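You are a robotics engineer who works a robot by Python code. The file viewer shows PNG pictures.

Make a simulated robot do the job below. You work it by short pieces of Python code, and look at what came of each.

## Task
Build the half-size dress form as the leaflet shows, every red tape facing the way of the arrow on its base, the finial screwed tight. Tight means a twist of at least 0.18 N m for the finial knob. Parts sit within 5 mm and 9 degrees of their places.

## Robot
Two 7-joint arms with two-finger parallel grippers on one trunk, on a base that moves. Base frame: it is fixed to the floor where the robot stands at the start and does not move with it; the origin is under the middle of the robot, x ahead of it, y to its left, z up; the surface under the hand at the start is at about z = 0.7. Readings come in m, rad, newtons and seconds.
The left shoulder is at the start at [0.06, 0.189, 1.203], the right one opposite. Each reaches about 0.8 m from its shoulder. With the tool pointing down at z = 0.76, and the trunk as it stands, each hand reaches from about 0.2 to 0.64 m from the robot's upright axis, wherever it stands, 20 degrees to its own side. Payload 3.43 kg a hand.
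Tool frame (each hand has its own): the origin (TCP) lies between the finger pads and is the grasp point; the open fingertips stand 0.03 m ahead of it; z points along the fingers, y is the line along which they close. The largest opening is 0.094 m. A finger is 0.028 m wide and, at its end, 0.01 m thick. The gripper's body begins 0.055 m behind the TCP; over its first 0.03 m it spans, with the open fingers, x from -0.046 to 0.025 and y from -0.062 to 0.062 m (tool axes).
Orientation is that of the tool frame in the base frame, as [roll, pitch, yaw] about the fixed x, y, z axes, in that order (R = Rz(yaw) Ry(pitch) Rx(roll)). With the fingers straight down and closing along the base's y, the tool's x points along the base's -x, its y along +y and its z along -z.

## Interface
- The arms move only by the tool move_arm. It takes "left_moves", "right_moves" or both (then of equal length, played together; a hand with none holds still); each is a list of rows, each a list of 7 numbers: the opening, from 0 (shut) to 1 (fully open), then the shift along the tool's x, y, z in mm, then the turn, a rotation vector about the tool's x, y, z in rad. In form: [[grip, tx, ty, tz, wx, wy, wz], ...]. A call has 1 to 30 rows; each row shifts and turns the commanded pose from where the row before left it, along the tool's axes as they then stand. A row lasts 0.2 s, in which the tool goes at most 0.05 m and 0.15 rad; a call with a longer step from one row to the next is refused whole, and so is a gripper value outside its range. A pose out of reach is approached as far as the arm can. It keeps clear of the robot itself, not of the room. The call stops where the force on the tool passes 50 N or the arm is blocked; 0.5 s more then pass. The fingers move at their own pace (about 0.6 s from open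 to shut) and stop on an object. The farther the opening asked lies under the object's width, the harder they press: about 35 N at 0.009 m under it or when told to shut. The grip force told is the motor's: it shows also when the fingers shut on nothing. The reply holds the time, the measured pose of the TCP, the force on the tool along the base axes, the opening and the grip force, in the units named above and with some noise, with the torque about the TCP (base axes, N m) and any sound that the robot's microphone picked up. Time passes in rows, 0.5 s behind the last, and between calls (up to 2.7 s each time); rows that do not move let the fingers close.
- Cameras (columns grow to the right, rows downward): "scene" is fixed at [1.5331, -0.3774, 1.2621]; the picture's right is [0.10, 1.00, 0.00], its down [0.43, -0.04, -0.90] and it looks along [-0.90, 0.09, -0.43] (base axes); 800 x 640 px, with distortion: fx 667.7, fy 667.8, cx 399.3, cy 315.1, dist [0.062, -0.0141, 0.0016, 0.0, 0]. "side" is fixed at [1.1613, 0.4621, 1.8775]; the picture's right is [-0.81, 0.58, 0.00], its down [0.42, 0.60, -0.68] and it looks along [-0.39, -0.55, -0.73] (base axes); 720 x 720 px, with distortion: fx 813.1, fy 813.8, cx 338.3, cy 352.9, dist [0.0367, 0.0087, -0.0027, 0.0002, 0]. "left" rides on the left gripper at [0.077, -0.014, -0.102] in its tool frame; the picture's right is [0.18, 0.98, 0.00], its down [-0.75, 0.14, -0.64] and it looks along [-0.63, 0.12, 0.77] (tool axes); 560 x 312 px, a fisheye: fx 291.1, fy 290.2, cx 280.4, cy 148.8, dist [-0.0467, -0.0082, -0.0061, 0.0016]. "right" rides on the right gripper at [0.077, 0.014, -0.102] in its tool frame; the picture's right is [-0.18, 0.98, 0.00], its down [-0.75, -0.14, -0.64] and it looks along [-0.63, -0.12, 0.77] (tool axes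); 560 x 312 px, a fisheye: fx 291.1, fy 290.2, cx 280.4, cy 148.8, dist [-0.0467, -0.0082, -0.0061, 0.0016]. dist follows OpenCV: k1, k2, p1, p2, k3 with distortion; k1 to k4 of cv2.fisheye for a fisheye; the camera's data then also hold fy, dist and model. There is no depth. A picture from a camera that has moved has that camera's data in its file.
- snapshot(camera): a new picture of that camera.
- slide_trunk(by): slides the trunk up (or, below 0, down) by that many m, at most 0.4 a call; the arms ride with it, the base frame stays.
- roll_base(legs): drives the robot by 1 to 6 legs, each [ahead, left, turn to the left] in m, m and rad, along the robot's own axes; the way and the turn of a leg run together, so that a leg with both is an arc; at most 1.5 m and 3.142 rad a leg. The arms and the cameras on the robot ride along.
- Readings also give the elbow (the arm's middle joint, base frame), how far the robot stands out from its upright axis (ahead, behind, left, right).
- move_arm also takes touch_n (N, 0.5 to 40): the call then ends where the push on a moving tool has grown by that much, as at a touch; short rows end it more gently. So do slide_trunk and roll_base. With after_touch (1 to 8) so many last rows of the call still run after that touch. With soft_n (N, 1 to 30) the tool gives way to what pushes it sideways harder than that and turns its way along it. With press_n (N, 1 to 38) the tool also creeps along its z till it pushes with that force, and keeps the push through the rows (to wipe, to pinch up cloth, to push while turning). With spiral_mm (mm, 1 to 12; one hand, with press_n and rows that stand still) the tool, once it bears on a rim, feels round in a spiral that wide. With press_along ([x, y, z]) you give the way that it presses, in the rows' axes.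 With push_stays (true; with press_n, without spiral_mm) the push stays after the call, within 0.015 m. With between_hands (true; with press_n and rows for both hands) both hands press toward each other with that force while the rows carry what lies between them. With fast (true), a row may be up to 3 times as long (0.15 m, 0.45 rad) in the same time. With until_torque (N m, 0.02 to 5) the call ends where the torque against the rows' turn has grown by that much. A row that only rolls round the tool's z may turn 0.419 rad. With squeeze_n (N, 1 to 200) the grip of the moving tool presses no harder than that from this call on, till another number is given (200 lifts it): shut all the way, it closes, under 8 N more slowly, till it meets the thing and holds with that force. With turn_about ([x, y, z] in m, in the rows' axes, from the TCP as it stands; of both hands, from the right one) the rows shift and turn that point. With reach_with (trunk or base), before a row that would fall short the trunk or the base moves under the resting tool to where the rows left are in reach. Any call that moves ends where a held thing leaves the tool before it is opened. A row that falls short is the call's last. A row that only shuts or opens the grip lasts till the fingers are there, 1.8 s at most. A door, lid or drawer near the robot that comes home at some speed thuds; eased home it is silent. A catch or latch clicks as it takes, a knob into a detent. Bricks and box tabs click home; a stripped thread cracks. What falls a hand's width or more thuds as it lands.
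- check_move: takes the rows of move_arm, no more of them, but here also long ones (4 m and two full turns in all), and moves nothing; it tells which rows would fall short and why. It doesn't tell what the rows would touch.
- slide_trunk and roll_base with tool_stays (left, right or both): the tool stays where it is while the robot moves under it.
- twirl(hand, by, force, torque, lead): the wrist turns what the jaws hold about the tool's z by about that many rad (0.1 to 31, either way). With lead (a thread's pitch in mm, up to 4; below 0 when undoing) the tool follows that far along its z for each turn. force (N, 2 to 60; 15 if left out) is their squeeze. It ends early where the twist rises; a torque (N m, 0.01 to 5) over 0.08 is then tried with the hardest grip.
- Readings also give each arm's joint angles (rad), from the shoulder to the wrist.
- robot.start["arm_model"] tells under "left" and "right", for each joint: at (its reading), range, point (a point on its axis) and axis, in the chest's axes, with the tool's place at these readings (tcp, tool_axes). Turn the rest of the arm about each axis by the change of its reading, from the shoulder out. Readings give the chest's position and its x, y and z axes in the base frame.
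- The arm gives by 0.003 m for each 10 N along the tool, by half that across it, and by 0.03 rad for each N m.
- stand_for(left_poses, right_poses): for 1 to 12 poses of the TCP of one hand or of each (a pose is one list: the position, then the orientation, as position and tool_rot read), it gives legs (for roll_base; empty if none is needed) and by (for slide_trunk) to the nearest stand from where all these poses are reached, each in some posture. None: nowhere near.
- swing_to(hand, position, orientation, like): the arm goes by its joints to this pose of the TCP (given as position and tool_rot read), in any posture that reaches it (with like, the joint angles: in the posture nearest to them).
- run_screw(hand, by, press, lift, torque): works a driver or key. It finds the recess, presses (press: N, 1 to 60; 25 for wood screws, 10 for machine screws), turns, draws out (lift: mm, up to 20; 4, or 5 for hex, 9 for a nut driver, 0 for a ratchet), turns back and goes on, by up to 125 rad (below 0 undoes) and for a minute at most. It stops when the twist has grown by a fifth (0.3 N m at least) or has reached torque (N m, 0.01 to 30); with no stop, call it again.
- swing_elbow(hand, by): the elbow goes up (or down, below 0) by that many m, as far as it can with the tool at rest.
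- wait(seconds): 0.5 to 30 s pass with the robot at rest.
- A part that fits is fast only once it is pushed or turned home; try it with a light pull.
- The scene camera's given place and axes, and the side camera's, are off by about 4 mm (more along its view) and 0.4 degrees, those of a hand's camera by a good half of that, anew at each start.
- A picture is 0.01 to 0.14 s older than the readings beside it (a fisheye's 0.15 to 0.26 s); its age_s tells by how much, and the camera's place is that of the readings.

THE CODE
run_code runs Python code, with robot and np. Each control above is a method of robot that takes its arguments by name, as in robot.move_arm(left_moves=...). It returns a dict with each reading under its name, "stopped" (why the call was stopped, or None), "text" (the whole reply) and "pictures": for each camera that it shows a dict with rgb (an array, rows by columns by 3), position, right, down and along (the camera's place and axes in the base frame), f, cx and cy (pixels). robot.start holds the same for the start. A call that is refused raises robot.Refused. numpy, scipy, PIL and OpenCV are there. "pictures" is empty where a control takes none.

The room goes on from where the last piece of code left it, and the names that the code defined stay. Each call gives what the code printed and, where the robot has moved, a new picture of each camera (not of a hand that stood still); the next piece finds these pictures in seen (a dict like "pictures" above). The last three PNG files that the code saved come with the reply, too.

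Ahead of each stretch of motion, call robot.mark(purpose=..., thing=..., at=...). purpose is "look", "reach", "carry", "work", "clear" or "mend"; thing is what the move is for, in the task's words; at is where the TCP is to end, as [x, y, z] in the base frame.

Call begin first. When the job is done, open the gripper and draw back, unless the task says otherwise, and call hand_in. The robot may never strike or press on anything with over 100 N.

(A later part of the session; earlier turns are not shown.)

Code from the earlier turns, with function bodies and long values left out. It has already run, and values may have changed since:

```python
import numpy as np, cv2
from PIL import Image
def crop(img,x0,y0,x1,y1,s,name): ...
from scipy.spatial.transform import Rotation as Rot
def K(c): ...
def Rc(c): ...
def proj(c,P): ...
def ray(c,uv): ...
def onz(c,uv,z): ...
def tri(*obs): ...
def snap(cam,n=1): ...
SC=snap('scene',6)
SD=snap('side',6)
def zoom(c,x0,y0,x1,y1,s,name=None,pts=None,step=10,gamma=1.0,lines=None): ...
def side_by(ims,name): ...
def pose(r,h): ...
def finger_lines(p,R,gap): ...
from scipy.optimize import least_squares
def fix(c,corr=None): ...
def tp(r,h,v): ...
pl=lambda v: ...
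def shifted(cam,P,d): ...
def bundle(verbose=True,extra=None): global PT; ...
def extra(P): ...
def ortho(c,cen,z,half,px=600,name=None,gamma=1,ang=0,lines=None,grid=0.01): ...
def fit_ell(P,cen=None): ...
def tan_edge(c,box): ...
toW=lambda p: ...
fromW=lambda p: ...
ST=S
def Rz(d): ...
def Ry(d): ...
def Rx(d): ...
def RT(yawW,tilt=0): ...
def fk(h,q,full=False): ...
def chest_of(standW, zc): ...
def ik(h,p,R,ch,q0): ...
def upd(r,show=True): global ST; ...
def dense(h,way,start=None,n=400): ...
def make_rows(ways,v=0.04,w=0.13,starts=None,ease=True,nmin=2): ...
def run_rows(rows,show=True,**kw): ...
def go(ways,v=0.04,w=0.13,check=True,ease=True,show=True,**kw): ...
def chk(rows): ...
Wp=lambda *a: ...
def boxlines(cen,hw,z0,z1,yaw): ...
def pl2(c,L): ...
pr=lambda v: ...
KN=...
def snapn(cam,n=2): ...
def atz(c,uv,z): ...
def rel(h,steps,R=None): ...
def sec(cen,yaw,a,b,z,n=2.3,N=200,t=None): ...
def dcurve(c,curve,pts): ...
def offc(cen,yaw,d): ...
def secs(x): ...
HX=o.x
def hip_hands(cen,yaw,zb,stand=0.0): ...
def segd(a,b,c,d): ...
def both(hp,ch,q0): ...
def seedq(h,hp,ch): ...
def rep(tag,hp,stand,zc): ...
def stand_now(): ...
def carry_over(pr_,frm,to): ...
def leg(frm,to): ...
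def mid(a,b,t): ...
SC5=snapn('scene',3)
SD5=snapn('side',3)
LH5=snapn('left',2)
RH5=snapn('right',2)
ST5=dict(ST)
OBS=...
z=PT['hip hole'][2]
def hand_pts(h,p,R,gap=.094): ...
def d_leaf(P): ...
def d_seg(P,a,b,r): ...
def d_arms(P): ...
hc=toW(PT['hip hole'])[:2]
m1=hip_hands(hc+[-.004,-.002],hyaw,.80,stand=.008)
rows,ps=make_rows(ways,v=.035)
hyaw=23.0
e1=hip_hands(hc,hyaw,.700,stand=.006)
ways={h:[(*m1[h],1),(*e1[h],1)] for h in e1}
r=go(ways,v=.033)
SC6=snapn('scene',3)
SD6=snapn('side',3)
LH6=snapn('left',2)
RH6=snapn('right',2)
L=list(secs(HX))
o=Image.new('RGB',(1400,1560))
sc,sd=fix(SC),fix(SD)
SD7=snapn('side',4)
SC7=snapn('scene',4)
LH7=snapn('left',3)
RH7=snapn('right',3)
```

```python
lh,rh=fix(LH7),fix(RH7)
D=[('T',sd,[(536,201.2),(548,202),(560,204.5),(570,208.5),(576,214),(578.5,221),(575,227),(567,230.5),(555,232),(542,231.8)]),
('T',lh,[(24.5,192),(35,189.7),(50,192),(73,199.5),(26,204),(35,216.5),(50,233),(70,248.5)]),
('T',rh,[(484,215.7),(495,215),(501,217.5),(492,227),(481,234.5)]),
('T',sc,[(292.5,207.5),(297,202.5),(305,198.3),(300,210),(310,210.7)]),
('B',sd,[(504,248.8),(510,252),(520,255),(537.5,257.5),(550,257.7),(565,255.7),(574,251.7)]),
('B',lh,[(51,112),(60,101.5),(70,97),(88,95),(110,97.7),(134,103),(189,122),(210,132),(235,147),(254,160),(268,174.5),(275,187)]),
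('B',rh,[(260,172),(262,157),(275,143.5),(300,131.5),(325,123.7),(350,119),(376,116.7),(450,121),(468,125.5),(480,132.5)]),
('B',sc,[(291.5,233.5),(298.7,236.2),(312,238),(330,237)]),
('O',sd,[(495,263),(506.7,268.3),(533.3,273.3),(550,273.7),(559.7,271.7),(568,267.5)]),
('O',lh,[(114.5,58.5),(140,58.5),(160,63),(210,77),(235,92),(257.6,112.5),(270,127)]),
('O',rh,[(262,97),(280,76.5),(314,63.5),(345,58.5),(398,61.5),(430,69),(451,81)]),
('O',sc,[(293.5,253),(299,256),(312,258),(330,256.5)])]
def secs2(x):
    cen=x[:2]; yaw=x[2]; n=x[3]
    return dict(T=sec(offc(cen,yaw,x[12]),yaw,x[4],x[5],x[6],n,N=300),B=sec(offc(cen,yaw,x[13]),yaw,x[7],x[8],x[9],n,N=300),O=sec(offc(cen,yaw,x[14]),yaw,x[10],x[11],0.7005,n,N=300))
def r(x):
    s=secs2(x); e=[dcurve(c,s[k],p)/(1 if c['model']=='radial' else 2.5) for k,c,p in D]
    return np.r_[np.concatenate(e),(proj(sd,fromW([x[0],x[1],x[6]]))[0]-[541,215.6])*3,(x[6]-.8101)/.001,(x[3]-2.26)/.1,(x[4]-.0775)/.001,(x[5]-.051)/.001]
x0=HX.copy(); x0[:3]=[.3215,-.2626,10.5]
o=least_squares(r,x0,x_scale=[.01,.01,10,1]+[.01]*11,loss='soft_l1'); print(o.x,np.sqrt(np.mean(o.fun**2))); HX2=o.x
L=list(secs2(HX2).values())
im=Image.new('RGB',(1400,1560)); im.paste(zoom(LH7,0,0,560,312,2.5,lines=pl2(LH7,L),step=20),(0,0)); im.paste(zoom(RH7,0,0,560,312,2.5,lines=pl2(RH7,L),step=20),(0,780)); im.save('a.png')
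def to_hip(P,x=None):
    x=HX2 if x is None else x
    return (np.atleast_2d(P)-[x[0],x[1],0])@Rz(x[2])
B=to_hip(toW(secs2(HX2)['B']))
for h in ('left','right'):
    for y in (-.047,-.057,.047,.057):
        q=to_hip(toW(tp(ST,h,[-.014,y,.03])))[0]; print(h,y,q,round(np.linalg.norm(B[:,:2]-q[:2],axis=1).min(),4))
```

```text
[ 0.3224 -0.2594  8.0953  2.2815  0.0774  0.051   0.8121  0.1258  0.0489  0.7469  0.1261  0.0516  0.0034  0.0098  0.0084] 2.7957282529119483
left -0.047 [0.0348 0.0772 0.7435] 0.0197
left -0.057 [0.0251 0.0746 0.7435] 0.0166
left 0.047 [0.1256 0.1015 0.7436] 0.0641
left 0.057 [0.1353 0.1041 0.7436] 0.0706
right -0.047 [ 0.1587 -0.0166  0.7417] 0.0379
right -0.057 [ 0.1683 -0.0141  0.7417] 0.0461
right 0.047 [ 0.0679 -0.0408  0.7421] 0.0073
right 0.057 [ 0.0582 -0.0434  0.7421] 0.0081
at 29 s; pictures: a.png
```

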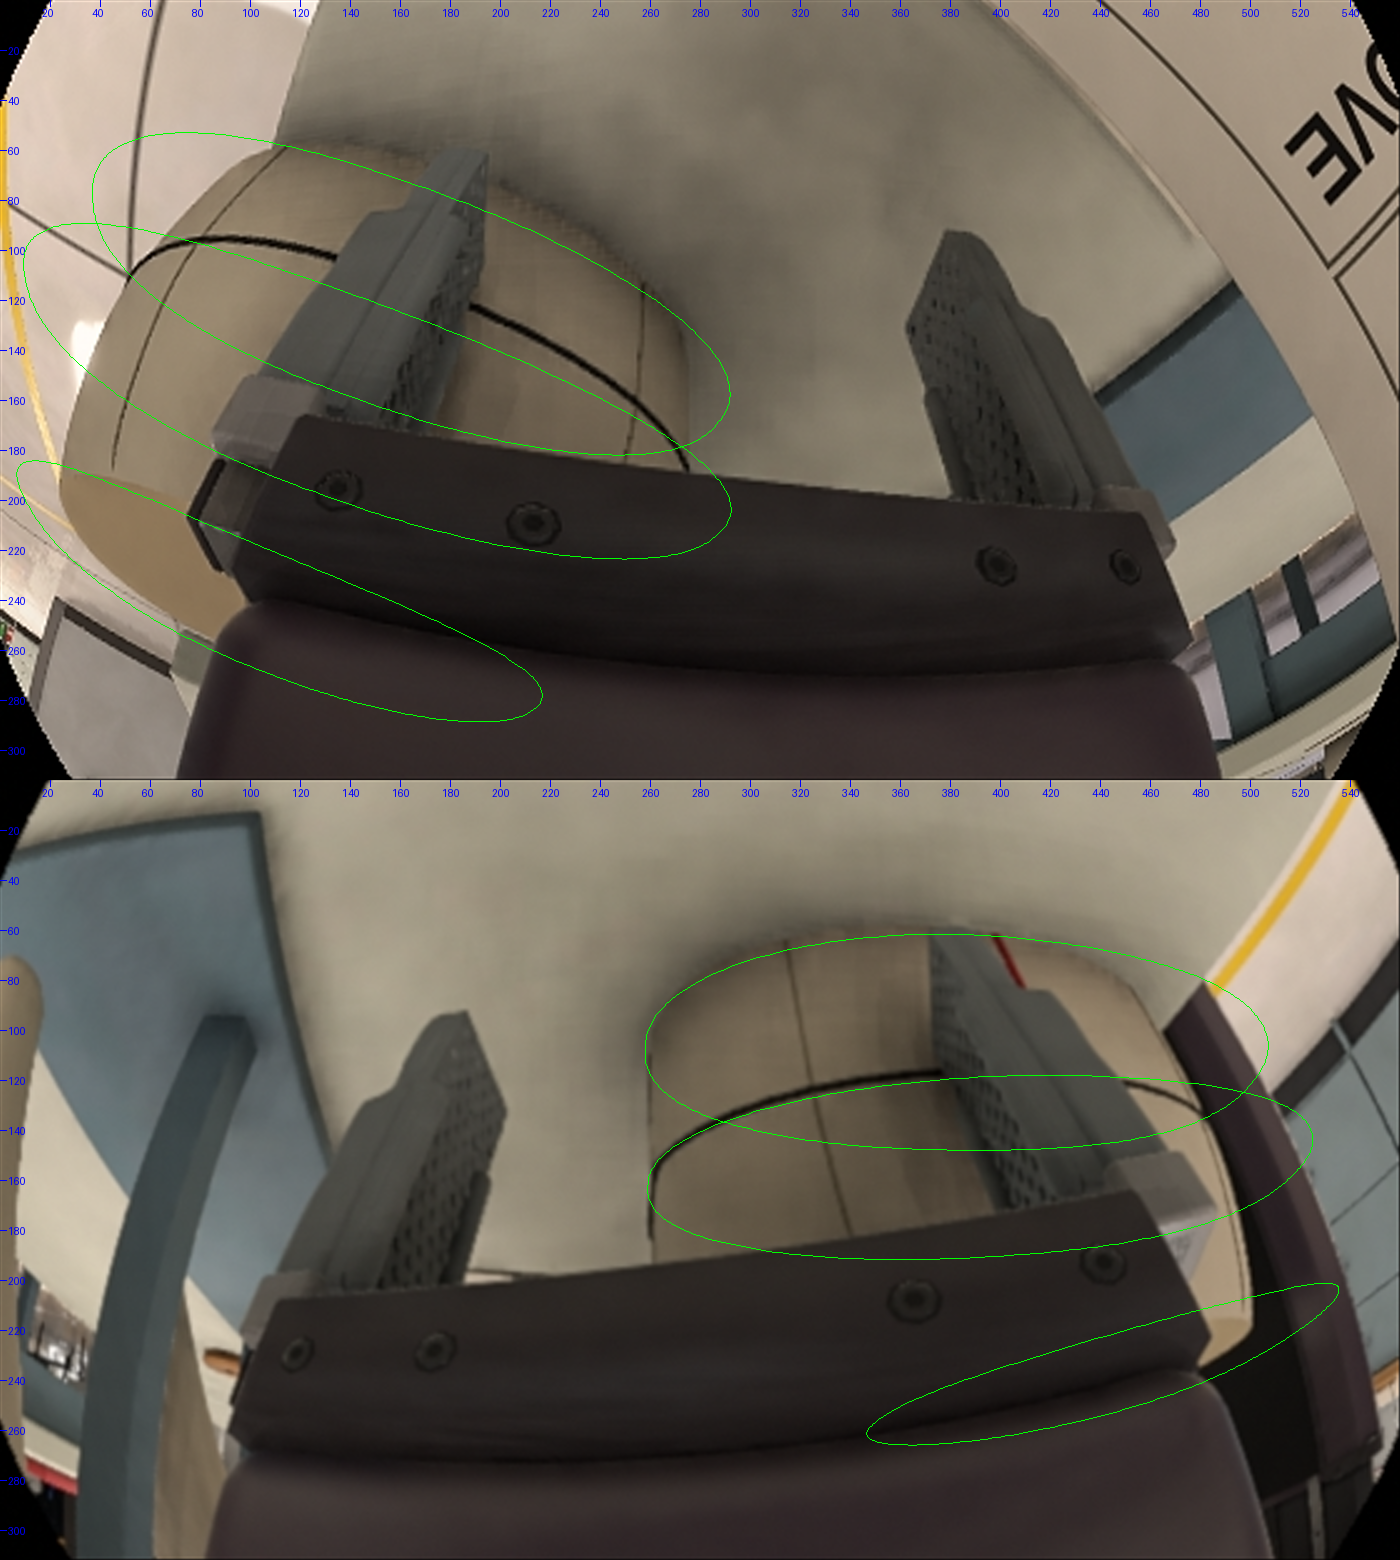

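```python
def hip_model(sh=None):
    x=(HX if sh is None else sh)
    f=lambda a,b,z,o:toW(sec([0,o],0,a,b,z,x[3],N=300))
    return dict(T=f(x[4],x[5],.110,x[12]),B=f(x[7],x[8],.0502,x[13]),O=f(x[10],x[11],0,x[14]))
HM=hip_model()
def place(M,v): 
    R=Rot.from_euler('xyz',v[3:6],degrees=True).as_matrix(); return {k:fromW(m@R.T+v[:3]) for k,m in M.items()},R
def r(v):
    s,R=place(HM,v); e=[dcurve(c,s[k],p)/(1 if c['model']=='radial' else 2.5) for k,c,p in D]
    return np.r_[np.concatenate(e),(proj(sd,fromW(v[:3]+R@[0,0,.11]))[0]-[541,215.6])*3]
best=None
for v0 in ([.3215,-.2626,.70,0,0,10],[.35,-.24,.72,0,0,10],[.35,-.24,.72,10,-10,10],[.35,-.24,.72,0,-15,10]):
    o=least_squares(r,v0,x_scale=[.01]*3+[10]*3,loss='soft_l1'); print(o.x,np.sqrt(np.mean(o.fun**2)))
    if best is None or o.cost<best.cost: best=o
HV=best.x; s,Rh=place(HM,HV); L=list(s.values()); print('lowest',toW(s['O'])[toW(s['O'])[:,2].argmin()])
im=Image.new('RGB',(1400,1560)); im.paste(zoom(LH7,0,0,560,312,2.5,lines=pl2(LH7,L),step=20),(0,0)); im.paste(zoom(RH7,0,0,560,312,2.5,lines=pl2(RH7,L),step=20),(0,780)); im.save('a.png')
side_by([zoom(SC7,260,170,380,290,6,lines=pl2(SC,L)),zoom(SD7,475,180,595,300,6,lines=pl2(SD,L))],'b.png')
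for h in ('left','right'):
    for y in (-.047,-.057,.047,.057):
        q=(toW(tp(ST,h,[-.014,y,.03]))-HV[:3])@Rh; print(h,y,q,round(np.linalg.norm(HM['B'][:,:2]-q[:2],axis=1).min(),4))
```

```text
[ 0.3457 -0.2445  0.7047  1.847  -1.7353 -0.6822] 5.025524171627265
[ 0.3457 -0.2445  0.7047  1.8471 -1.7353 -0.6814] 5.025523685381069
[ 0.3457 -0.2445  0.7047  1.8469 -1.7351 -0.6821] 5.02548768840224
[ 0.3457 -0.2445  0.7047  1.847  -1.7352 -0.6823] 5.025505386662734
lowest [ 0.2752 -0.2792  0.7014]
left -0.047 [0.0006 0.0677 0.0367] 0.0049
left -0.057 [-0.0085  0.0637  0.0371] 0.0008
left 0.047 [0.0866 0.1055 0.0329] 0.0606
left 0.057 [0.0958 0.1095 0.0325] 0.0685
right -0.047 [ 0.1373 -0.0063  0.0331] 0.0478
right -0.057 [ 0.1464 -0.0023  0.0327] 0.0567
right 0.047 [ 0.0513 -0.044   0.0373] 0.0037
right 0.057 [ 0.0421 -0.048   0.0377] 0.003
at 29 s; pictures: a.png, b.png
```

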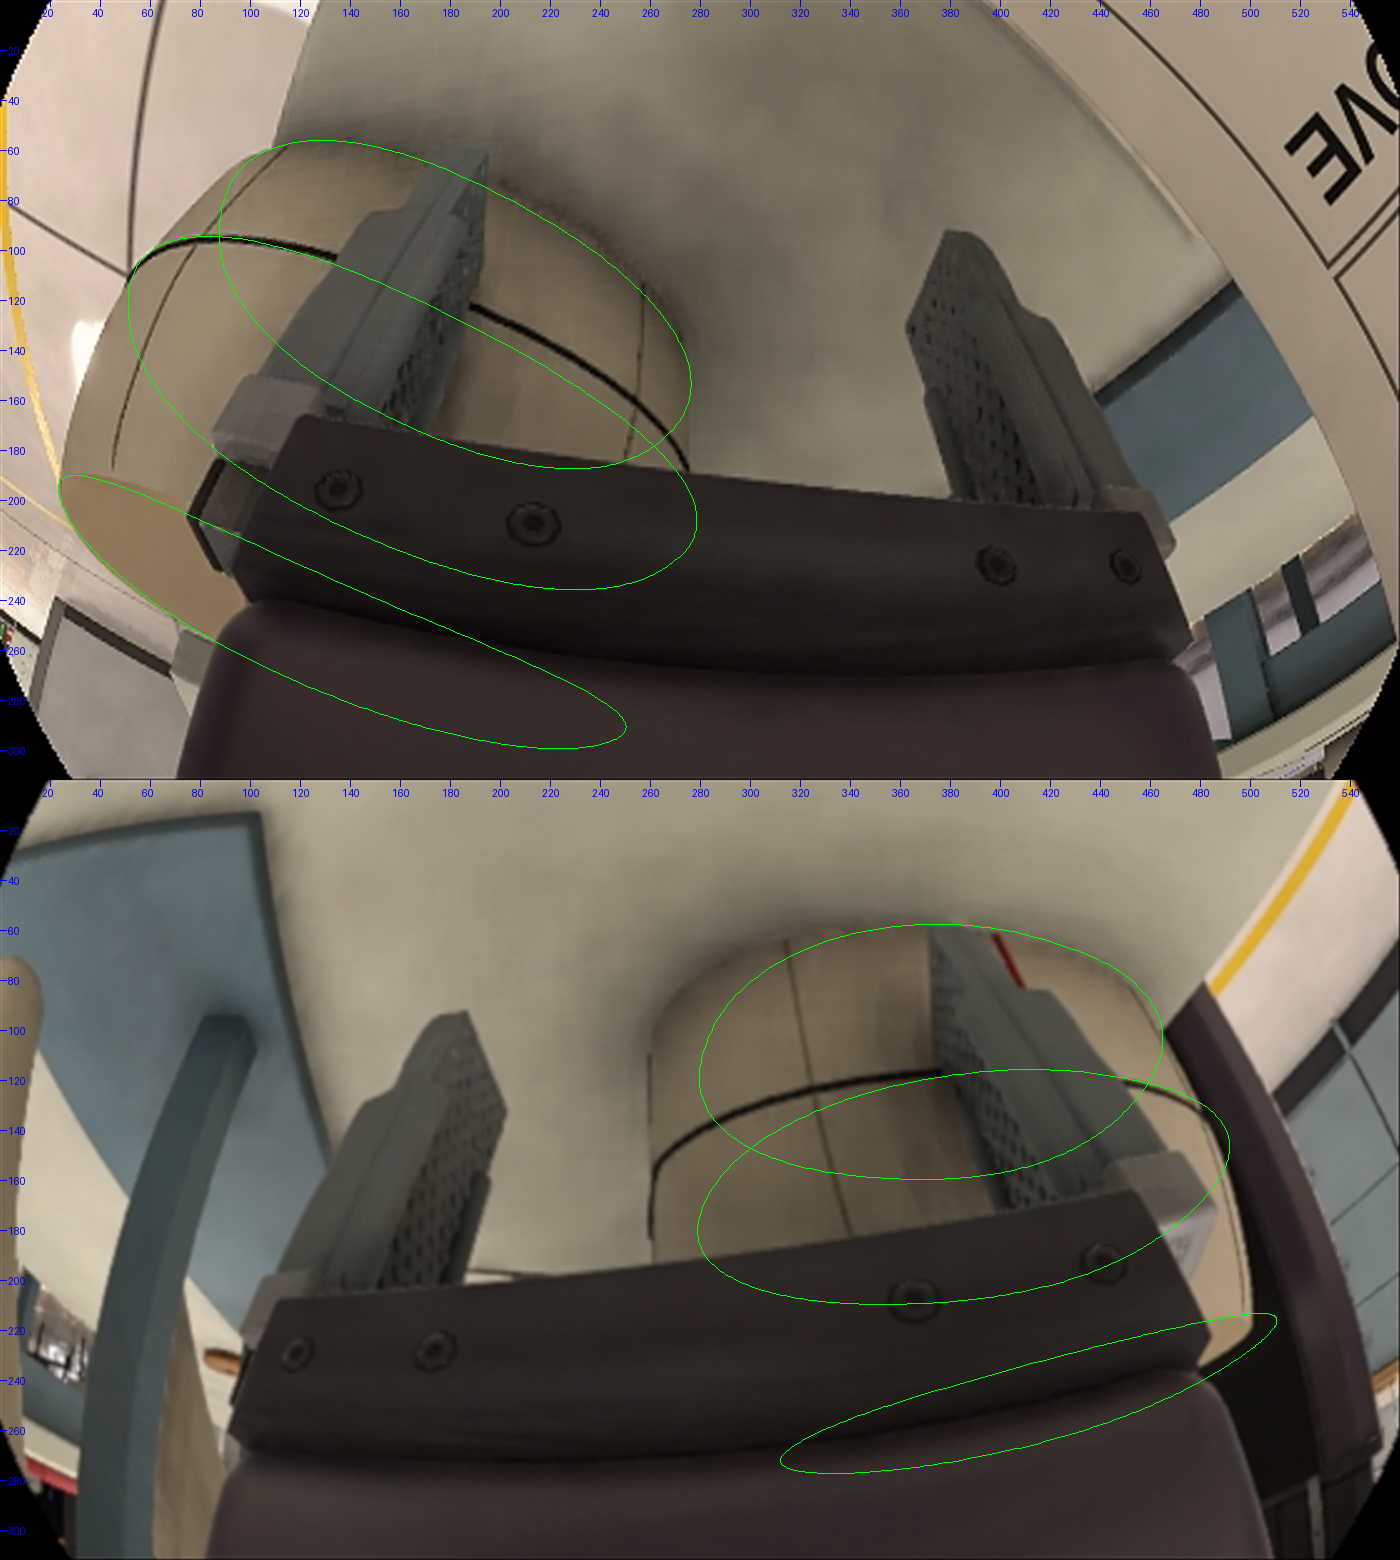

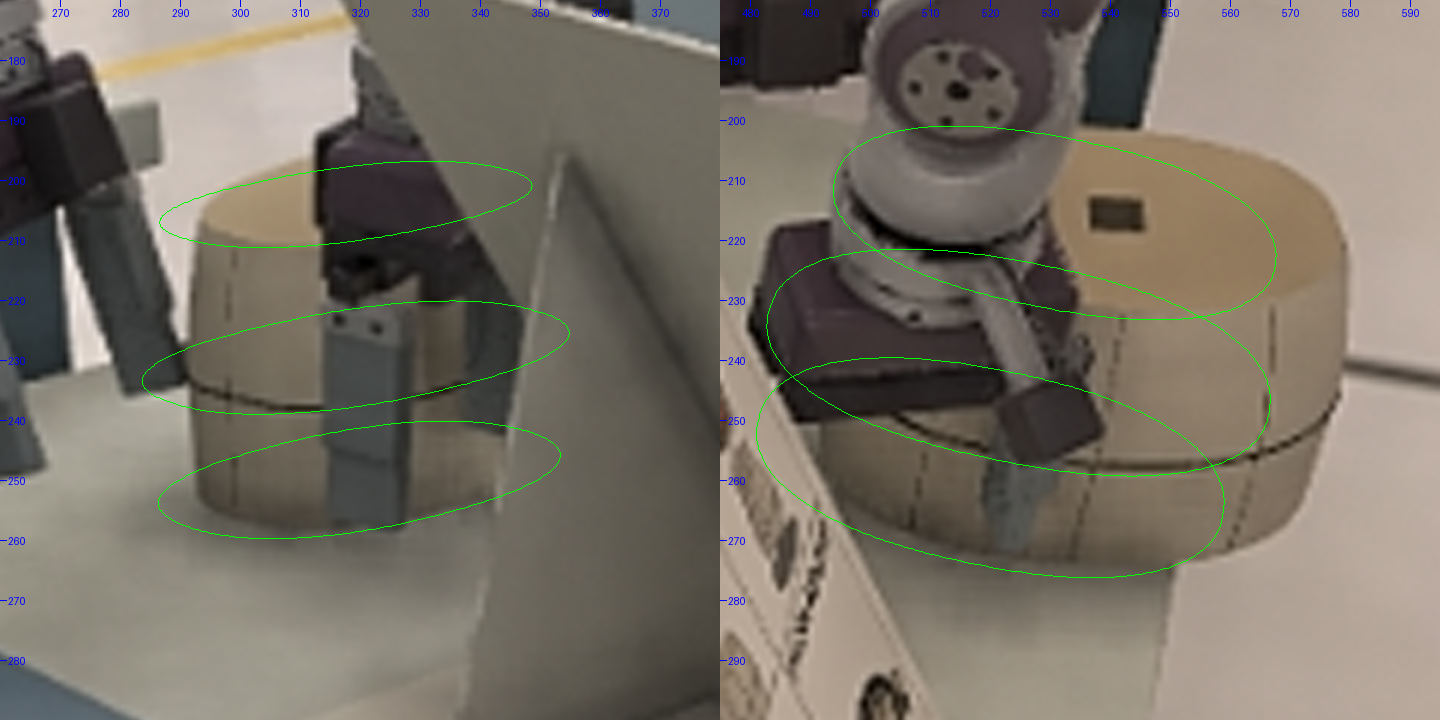

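```python
for nm,cam,cc in (('side',sd,SD7),('scene',sc,SC7),('left',lh,LH7),('right',rh,RH7)):
    def r(v):
        s,R=place(HM,np.array([v[0],v[1],.7005,0,0,v[2]])); return np.concatenate([dcurve(c,s[k],p) for k,c,p in D if c is cam])
    o=least_squares(r,[.33,-.25,10],x_scale=[.01,.01,10],loss='soft_l1'); print(nm,'age',cc['age_s'],o.x,np.sqrt(np.mean(o.fun**2)))
print([ (c['name'],c['age_s']) for c in (SC6,SD6,LH6,RH6)])
print('rack corner in right cam',toW(onz(rh,(103,14),.7087)),'table edge in left cam',toW(onz(lh,[(110,56),(126,2)],.70)))
for c6,c7 in ((SD6,SD7),(RH6,RH7)): print(np.abs(c6['rgb'].astype(int)-c7['rgb']).max())
```

```text
side age 0.112 [ 0.3213 -0.2607  9.3256] 0.42978220022822206
scene age 0.099 [ 0.3178 -0.2643  9.6162] 0.5756813174644911
left age 0.165 [ 0.3403 -0.2477  7.2695] 1.1869163103411653
right age 0.217 [ 0.3577 -0.2421  7.4533] 1.4745632077892115
[('scene', 0.099), ('side', 0.112), ('left', 0.165), ('right', 0.217)]
rack corner in right cam [ 0.5482 -0.3106  0.7087] table edge in left cam [[ 0.2735 -0.2066  0.7   ]
 [ 0.2726 -0.161   0.7   ]]
3
6
at 29 s; pictures: none, as the robot has not moved
```

```python
r=upd(robot.wait(seconds=1.5))
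print(r['text'])
SD8=snapn('side',3); SC8=snapn('scene',3); LH8=snapn('left',2); RH8=snapn('right',2)
side_by([zoom(SC8,230,140,380,290,5),zoom(SD8,440,150,720,480,2.5,step=20)],'a.png')
im=Image.new('RGB',(1120,1248)); im.paste(zoom(LH8,0,0,560,312,2,step=20),(0,0)); im.paste(zoom(RH8,0,0,560,312,2,step=20),(0,624)); im.save('b.png')
```

```text
stopped: None
left W [ 0.3827 -0.1441  0.7723] z [ 0.04  -0.096 -0.995] x [-0.389  0.916 -0.104] F [-1.   0.2  0.2] T [-0.02  0.01  0.02] gap 0.094 gf 0.1 q [-0.386, 0.785, 1.082, 1.121, 0.63, 0.072, -1.061]
right W [ 0.4471 -0.2918  0.7673] z [-0.107  0.252 -0.962] x [ 0.374 -0.886 -0.273] F [0.4 0.2 0.2] T [-0.02 -0.01  0.02] gap 0.0938 gf 0.1 q [-0.169, 1.395, 0.262, 0.977, 0.365, 0.695, -2.452]
stand W [ 0.0085 -0.0574] -20.16 chest z 1.2068 t 30.9
time: 30.9
left_position: [0.1288, -0.3881, 0.7723]
left_tool_rot: [-3.141, 0.104, 1.082]
left_ft_force: [-0.5, 0.9, 0.2]
left_mean force: [0.01, -0.11, 0.03]
left_ft_torque: [0.0, 0.02, 0.02]
left_finger_gap: 0.094
left_finger_force: 0.1
left_joint angles: [-0.386, 0.785, 1.082, 1.121, 0.63, 0.072, -1.061]
left_elbow: [0.1441, -0.2954, 1.2401]
right_position: [0.0546, -0.5311, 0.7673]
right_tool_rot: [3.141, 0.277, -2.062]
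right_ft_force: [0.4, -0.2, 0.2]
right_mean force: [-0.06, -0.14, 0.01]
right_ft_torque: [-0.02, 0.01, 0.02]
right_finger_gap: 0.0938
right_finger_force: 0.1
right_joint angles: [-0.169, 1.395, 0.262, 0.977, 0.365, 0.695, -2.452]
right_elbow: [-0.05, -0.4376, 1.185]
trunk travel left (down, up): [-0.778, 0.212]
robot x, y, heading: [-0.0393, -0.0427, -1.242]
stands out: [0.576, 0.255, 0.274, 0.265]
chest position: [-0.0414, -0.0473, 1.2068]
chest axes: [[0.326, -0.9454, -0.0022], [0.9454, 0.3261, 0.0002], [0.0006, -0.0022, 1.0]]
at 31 s; pictures: scene, side, a.png, b.png
```

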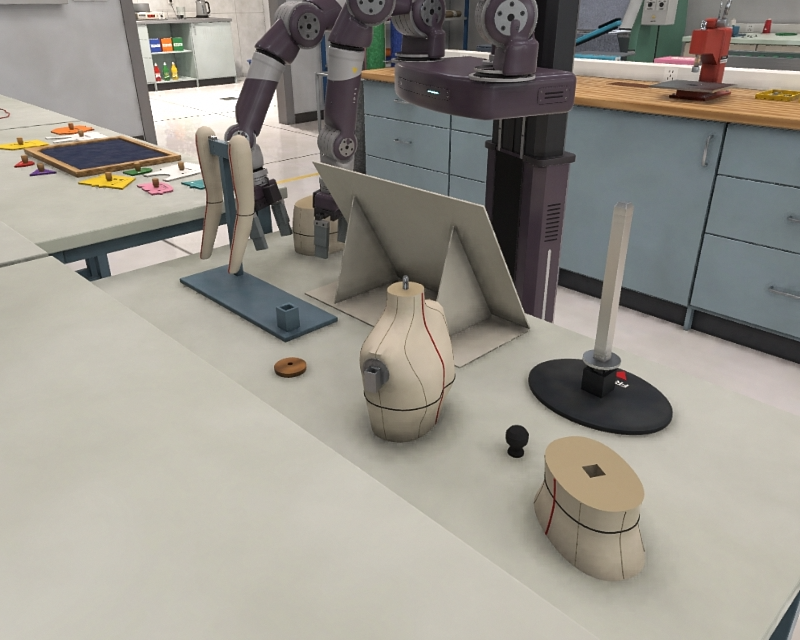

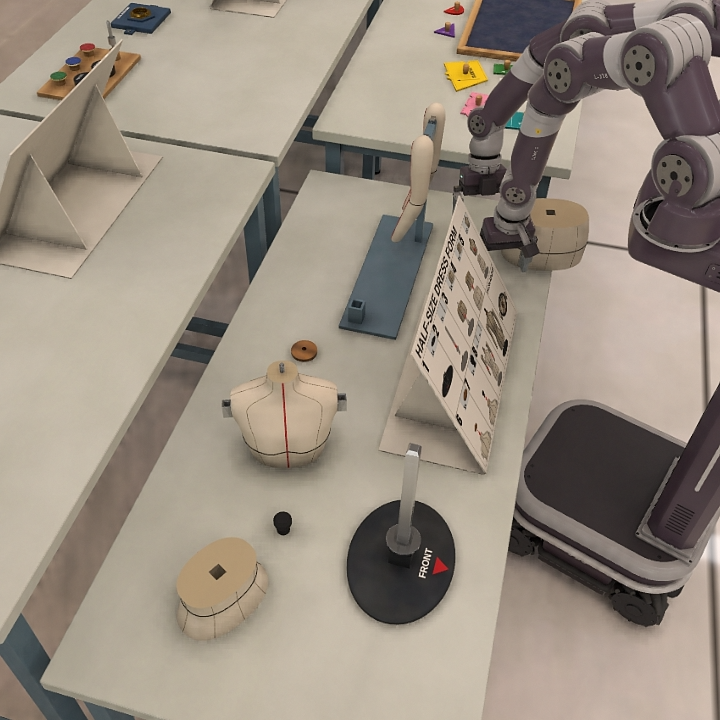

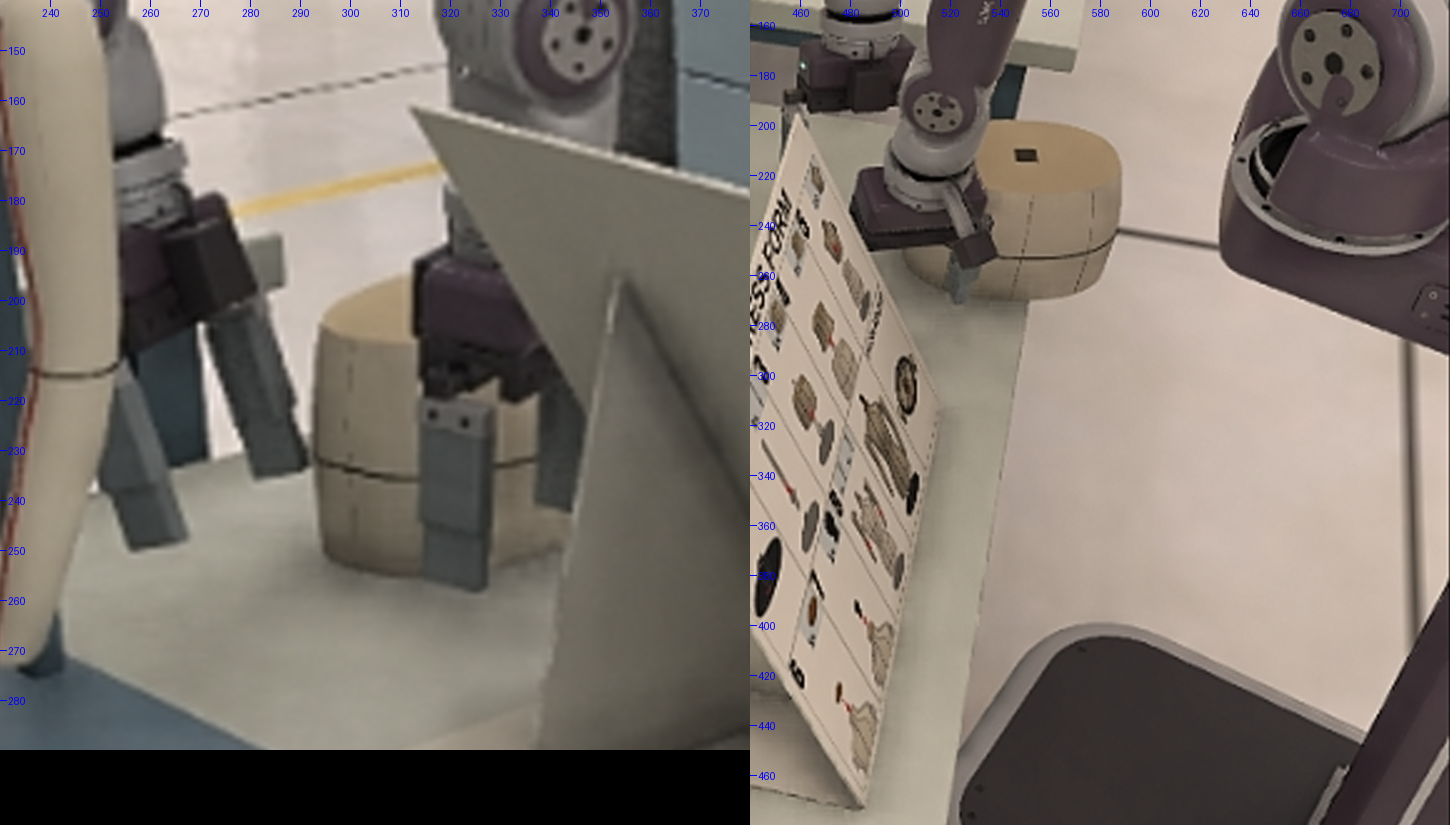

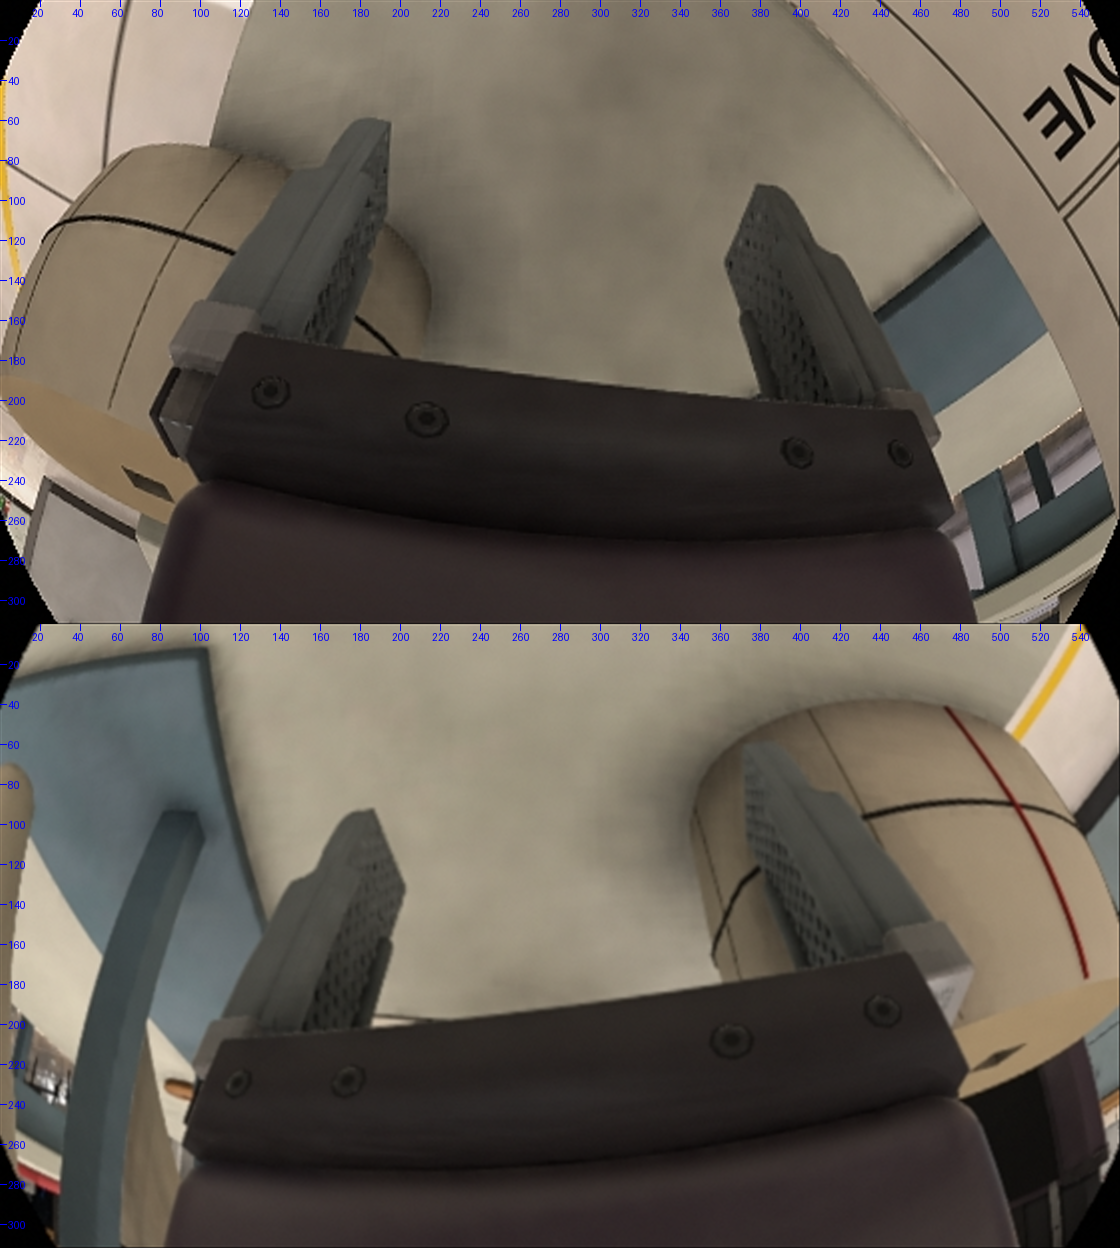

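```python
side_by([zoom(LH8,0,60,220,280,4.5,gamma=.7),zoom(SD8,495,190,595,280,7)],'a.png')
zoom(RH8,335,25,560,245,5,'b.png',gamma=.7)
print(tri((sd,(550.5,212.3)),(fix(LH8),(74,242)),(fix(RH8),(499,216.5))))
```

```text
(array([-0.0287, -0.4118,  0.8088]), [0.0013, 0.0013, 0.0003])
at 31 s; pictures: a.png, b.png
```

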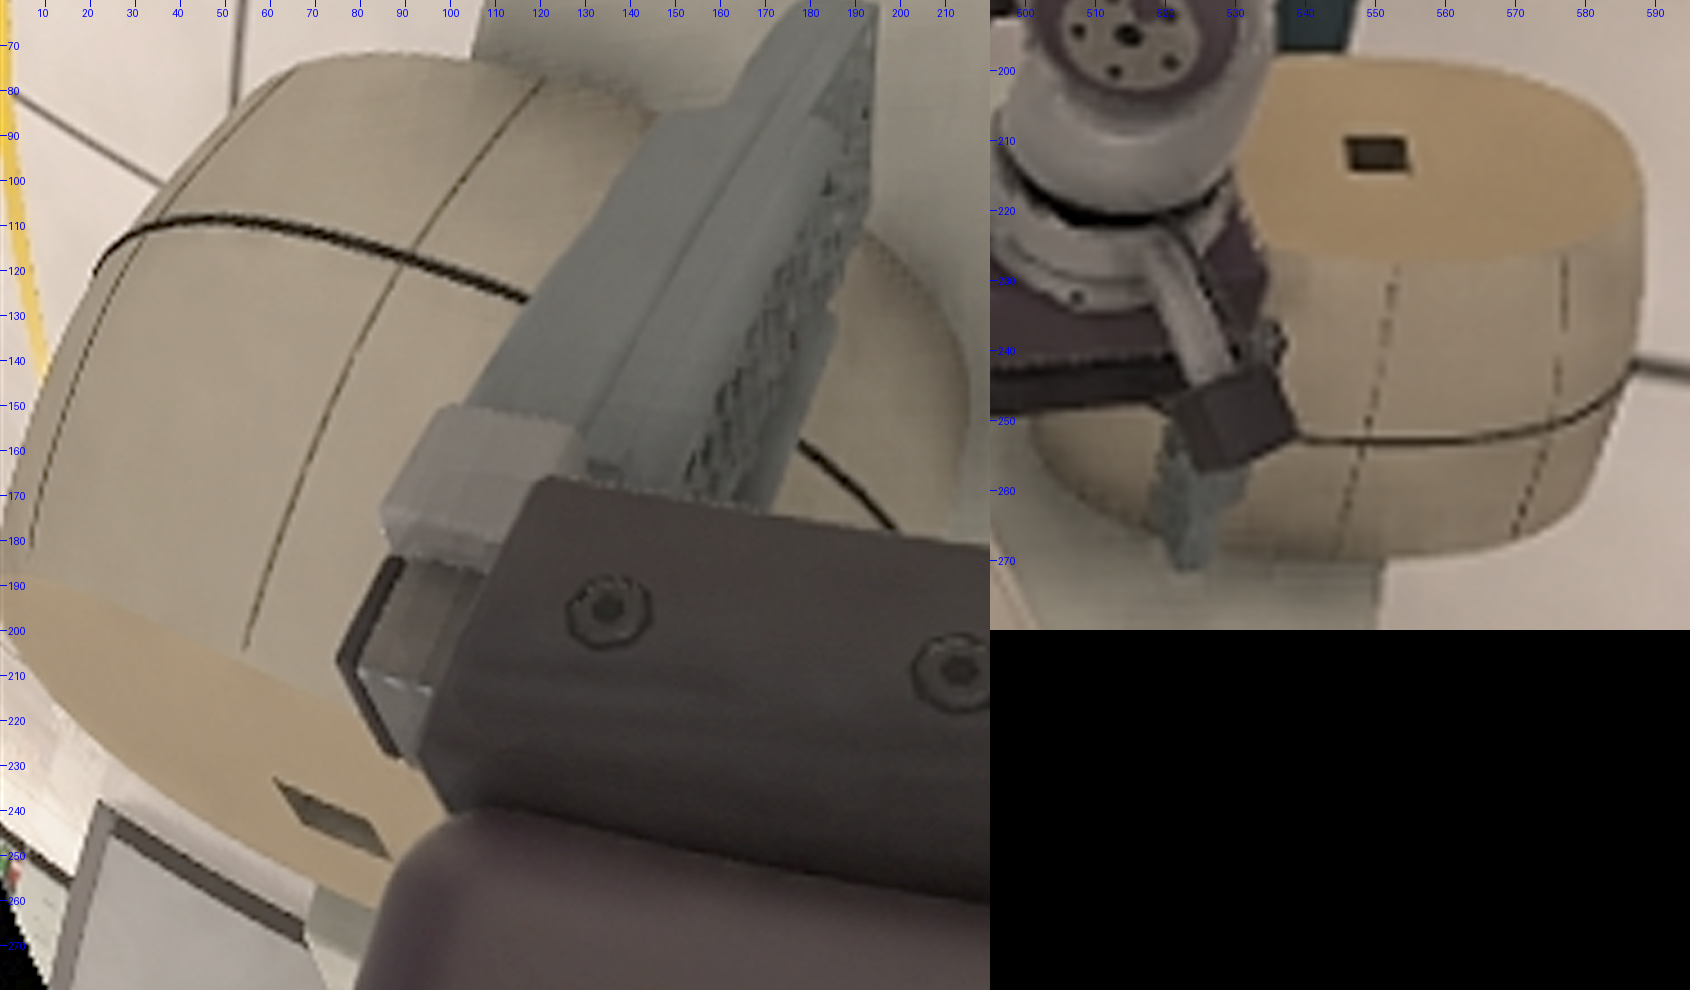

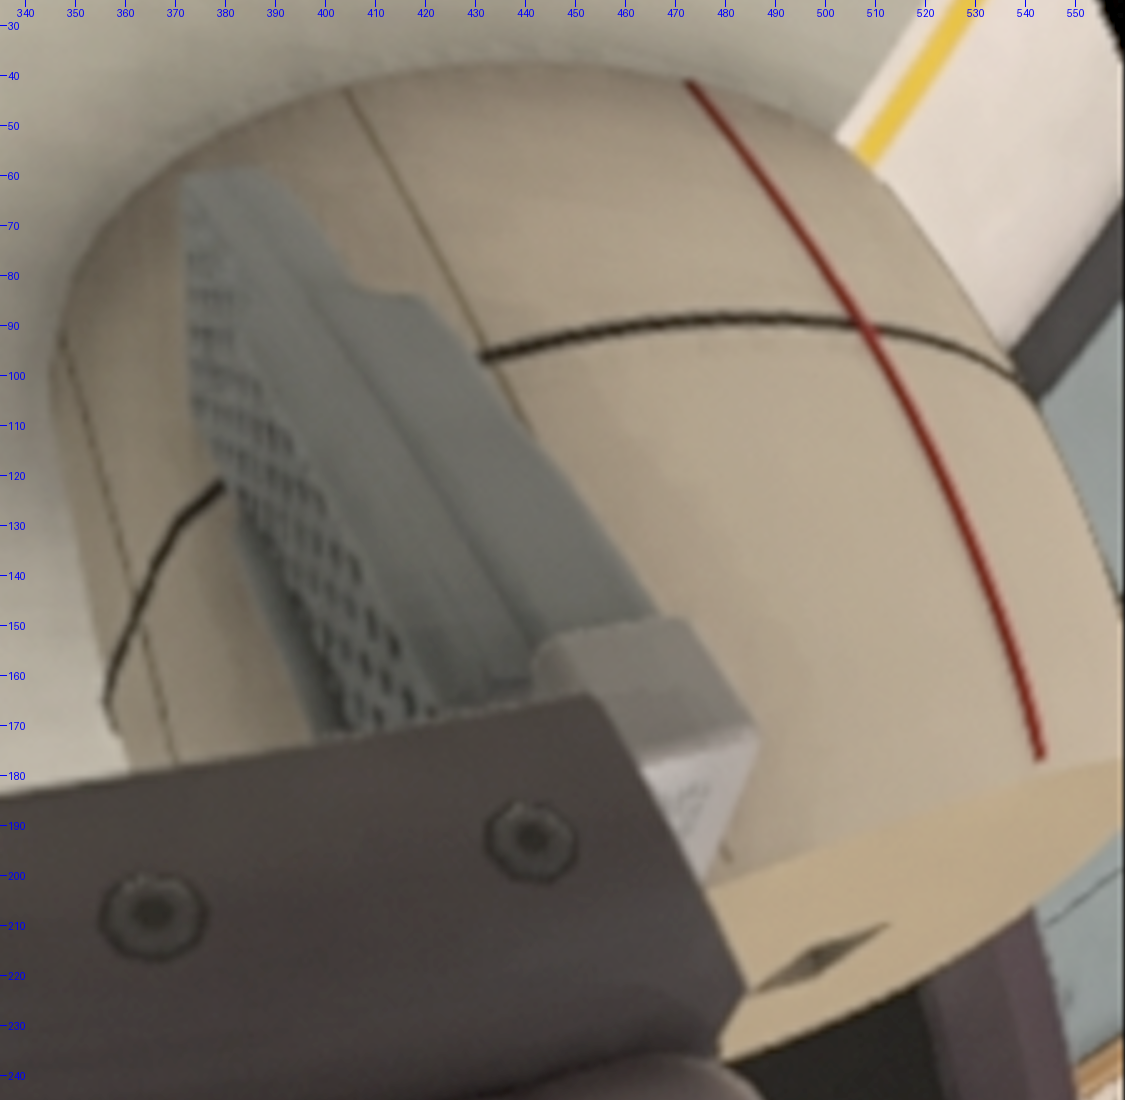

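```python
OBS+=[(SD8,'hip2',(550.3,212.0),.4),(LH8,'hip2',(73.9,241.7),1.2),(RH8,'hip2',(499,216.4),1.2)]
bundle(extra=extra); sc,sd=fix(SC),fix(SD); lh,rh=fix(LH8),fix(RH8); h2=toW(PT['hip2']); print(h2)
D=[('T',sd,[(536,198),(548,198),(560,198.8),(572,201.5),(583,207),(587.8,215),(586,221.5),(577,226),(565,227.5),(553,227.3)]),
('T',lh,[(5,188),(30,196),(54,205.5),(10,209),(30,227),(50,241),(69,252.5)]),
('T',rh,[(478,202),(510,189.5),(543,179.5),(557,193),(540,208),(518,222.5),(482,236)]),
('B',sd,[(540,252.6),(548.5,253),(562,252.9),(575,250.5),(583,246.5)]),
('B',lh,[(21,120.5),(25,114.5),(32.5,110.5),(48,108.3),(70,111.8),(89,117.7),(116,126.3),(178,158.5),(190,168),(198,177)]),
('B',rh,[(356.3,166),(362,146.5),(370.5,130),(379,122),(432,96.3),(455,91),(482,88.6),(508,90.5),(525,94.5),(537,100.5)]),
('B',sc,[(293.2,231.3),(300,234),(312,235.7),(331,233.5)]),
('O',sd,[(502,256),(508,262),(517,266.3),(544.5,269.6),(558,269.5),(570,267),(578,262)]),
('O',lh,[(66,75),(85,71.3),(105,73.5),(121,77),(144,85.5),(193,112),(208,128),(215,145)]),
('O',rh,[(347,91),(355,71),(370,57),(404,42.5),(440,37.3),(472.5,41),(500,52.5)])]
def r(x):
    s=secs2(x); e=[dcurve(c,s[k],p)/(1 if c['model']=='radial' else 2.5) for k,c,p in D]
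    return np.r_[np.concatenate(e),(x[:2]-h2[:2])/.0005,(x[6]-h2[2])/.001,(x[3]-2.26)/.1,(x[4]-.0775)/.001,(x[5]-.051)/.001]
x0=HX.copy(); x0[:3]=[h2[0],h2[1],12]
o=least_squares(r,x0,x_scale=[.01,.01,10,1]+[.01]*11,loss='soft_l1'); print(o.x,np.sqrt(np.mean(o.fun**2))); HX2=o.x
print('tape',toW(onz(rh,(508,90.5),HX2[9])),'back seam',toW(onz(lh,(89,117.7),HX2[9])))
a=toW(onz(rh,(508,90.5),HX2[9]))-toW(onz(lh,(89,117.7),HX2[9])); print(np.degrees(np.arctan2(a[1],a[0]))+90,np.linalg.norm(a))
L=list(secs2(HX2).values())
im=Image.new('RGB',(1120,1248)); im.paste(zoom(LH8,0,0,560,312,2,lines=pl2(LH8,L),step=20),(0,0)); im.paste(zoom(RH8,0,0,560,312,2,lines=pl2(RH8,L),step=20),(0,624)); im.save('a.png')
B=to_hip(toW(secs2(HX2)['B']))
for h in ('left','right'):
    for y in (-.047,-.057,.047,.057):
        q=to_hip(toW(tp(ST,h,[-.014,y,.03])))[0]; print(h,y,q,round(np.linalg.norm(B[:,:2]-q[:2],axis=1).min(),4))
i=np.abs(np.abs(B[:,0])-.0485)<.0012; print(B[i])
```

```text
scene [-0.0015  0.0037  0.0041  0.0037  0.0003 -0.0031]
side [-0.0002 -0.0025 -0.0006  0.0011 -0.0064  0.0007]
left [-0.0018  0.0009  0.0023  0.0022 -0.0028  0.0018]
right [-0.0006  0.0016  0.0031  0.0021 -0.0005 -0.0015]
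  big right stud top [-2.9713  2.1435]
rms 0.47957348936042143
[ 0.3022 -0.2818  0.8086]
[ 0.3025 -0.2818 11.9125  2.283   0.0774  0.0507  0.8087  0.0895  0.059   0.7492  0.0881  0.0578  0.0016  0.0053  0.0044] 0.4055074169198649
tape [ 0.313  -0.334   0.7492] back seam [ 0.2866 -0.2193  0.7492]
12.93692747500566 0.11763866546916552
left -0.047 [0.064  0.0924 0.7439] 0.0381
left -0.057 [0.0542 0.0904 0.7439] 0.0331
left 0.047 [0.1563 0.1104 0.7439] 0.1062
left 0.057 [0.1661 0.1123 0.7439] 0.1149
right -0.047 [ 0.1815 -0.0095  0.7422] 0.0926
right -0.057 [ 0.1913 -0.0076  0.7422] 0.1022
right 0.047 [ 0.0892 -0.0273  0.7423] 0.0086
right 0.057 [ 0.0794 -0.0292  0.7423] 0.0019
[[ 0.0485  0.0575  0.7492]
 [-0.0477  0.0577  0.7492]
 [-0.0493  0.0572  0.7492]
 [-0.0493 -0.0465  0.7492]
 [-0.0477 -0.0471  0.7492]
 [ 0.0485 -0.0468  0.7492]]
at 31 s; pictures: a.png
```

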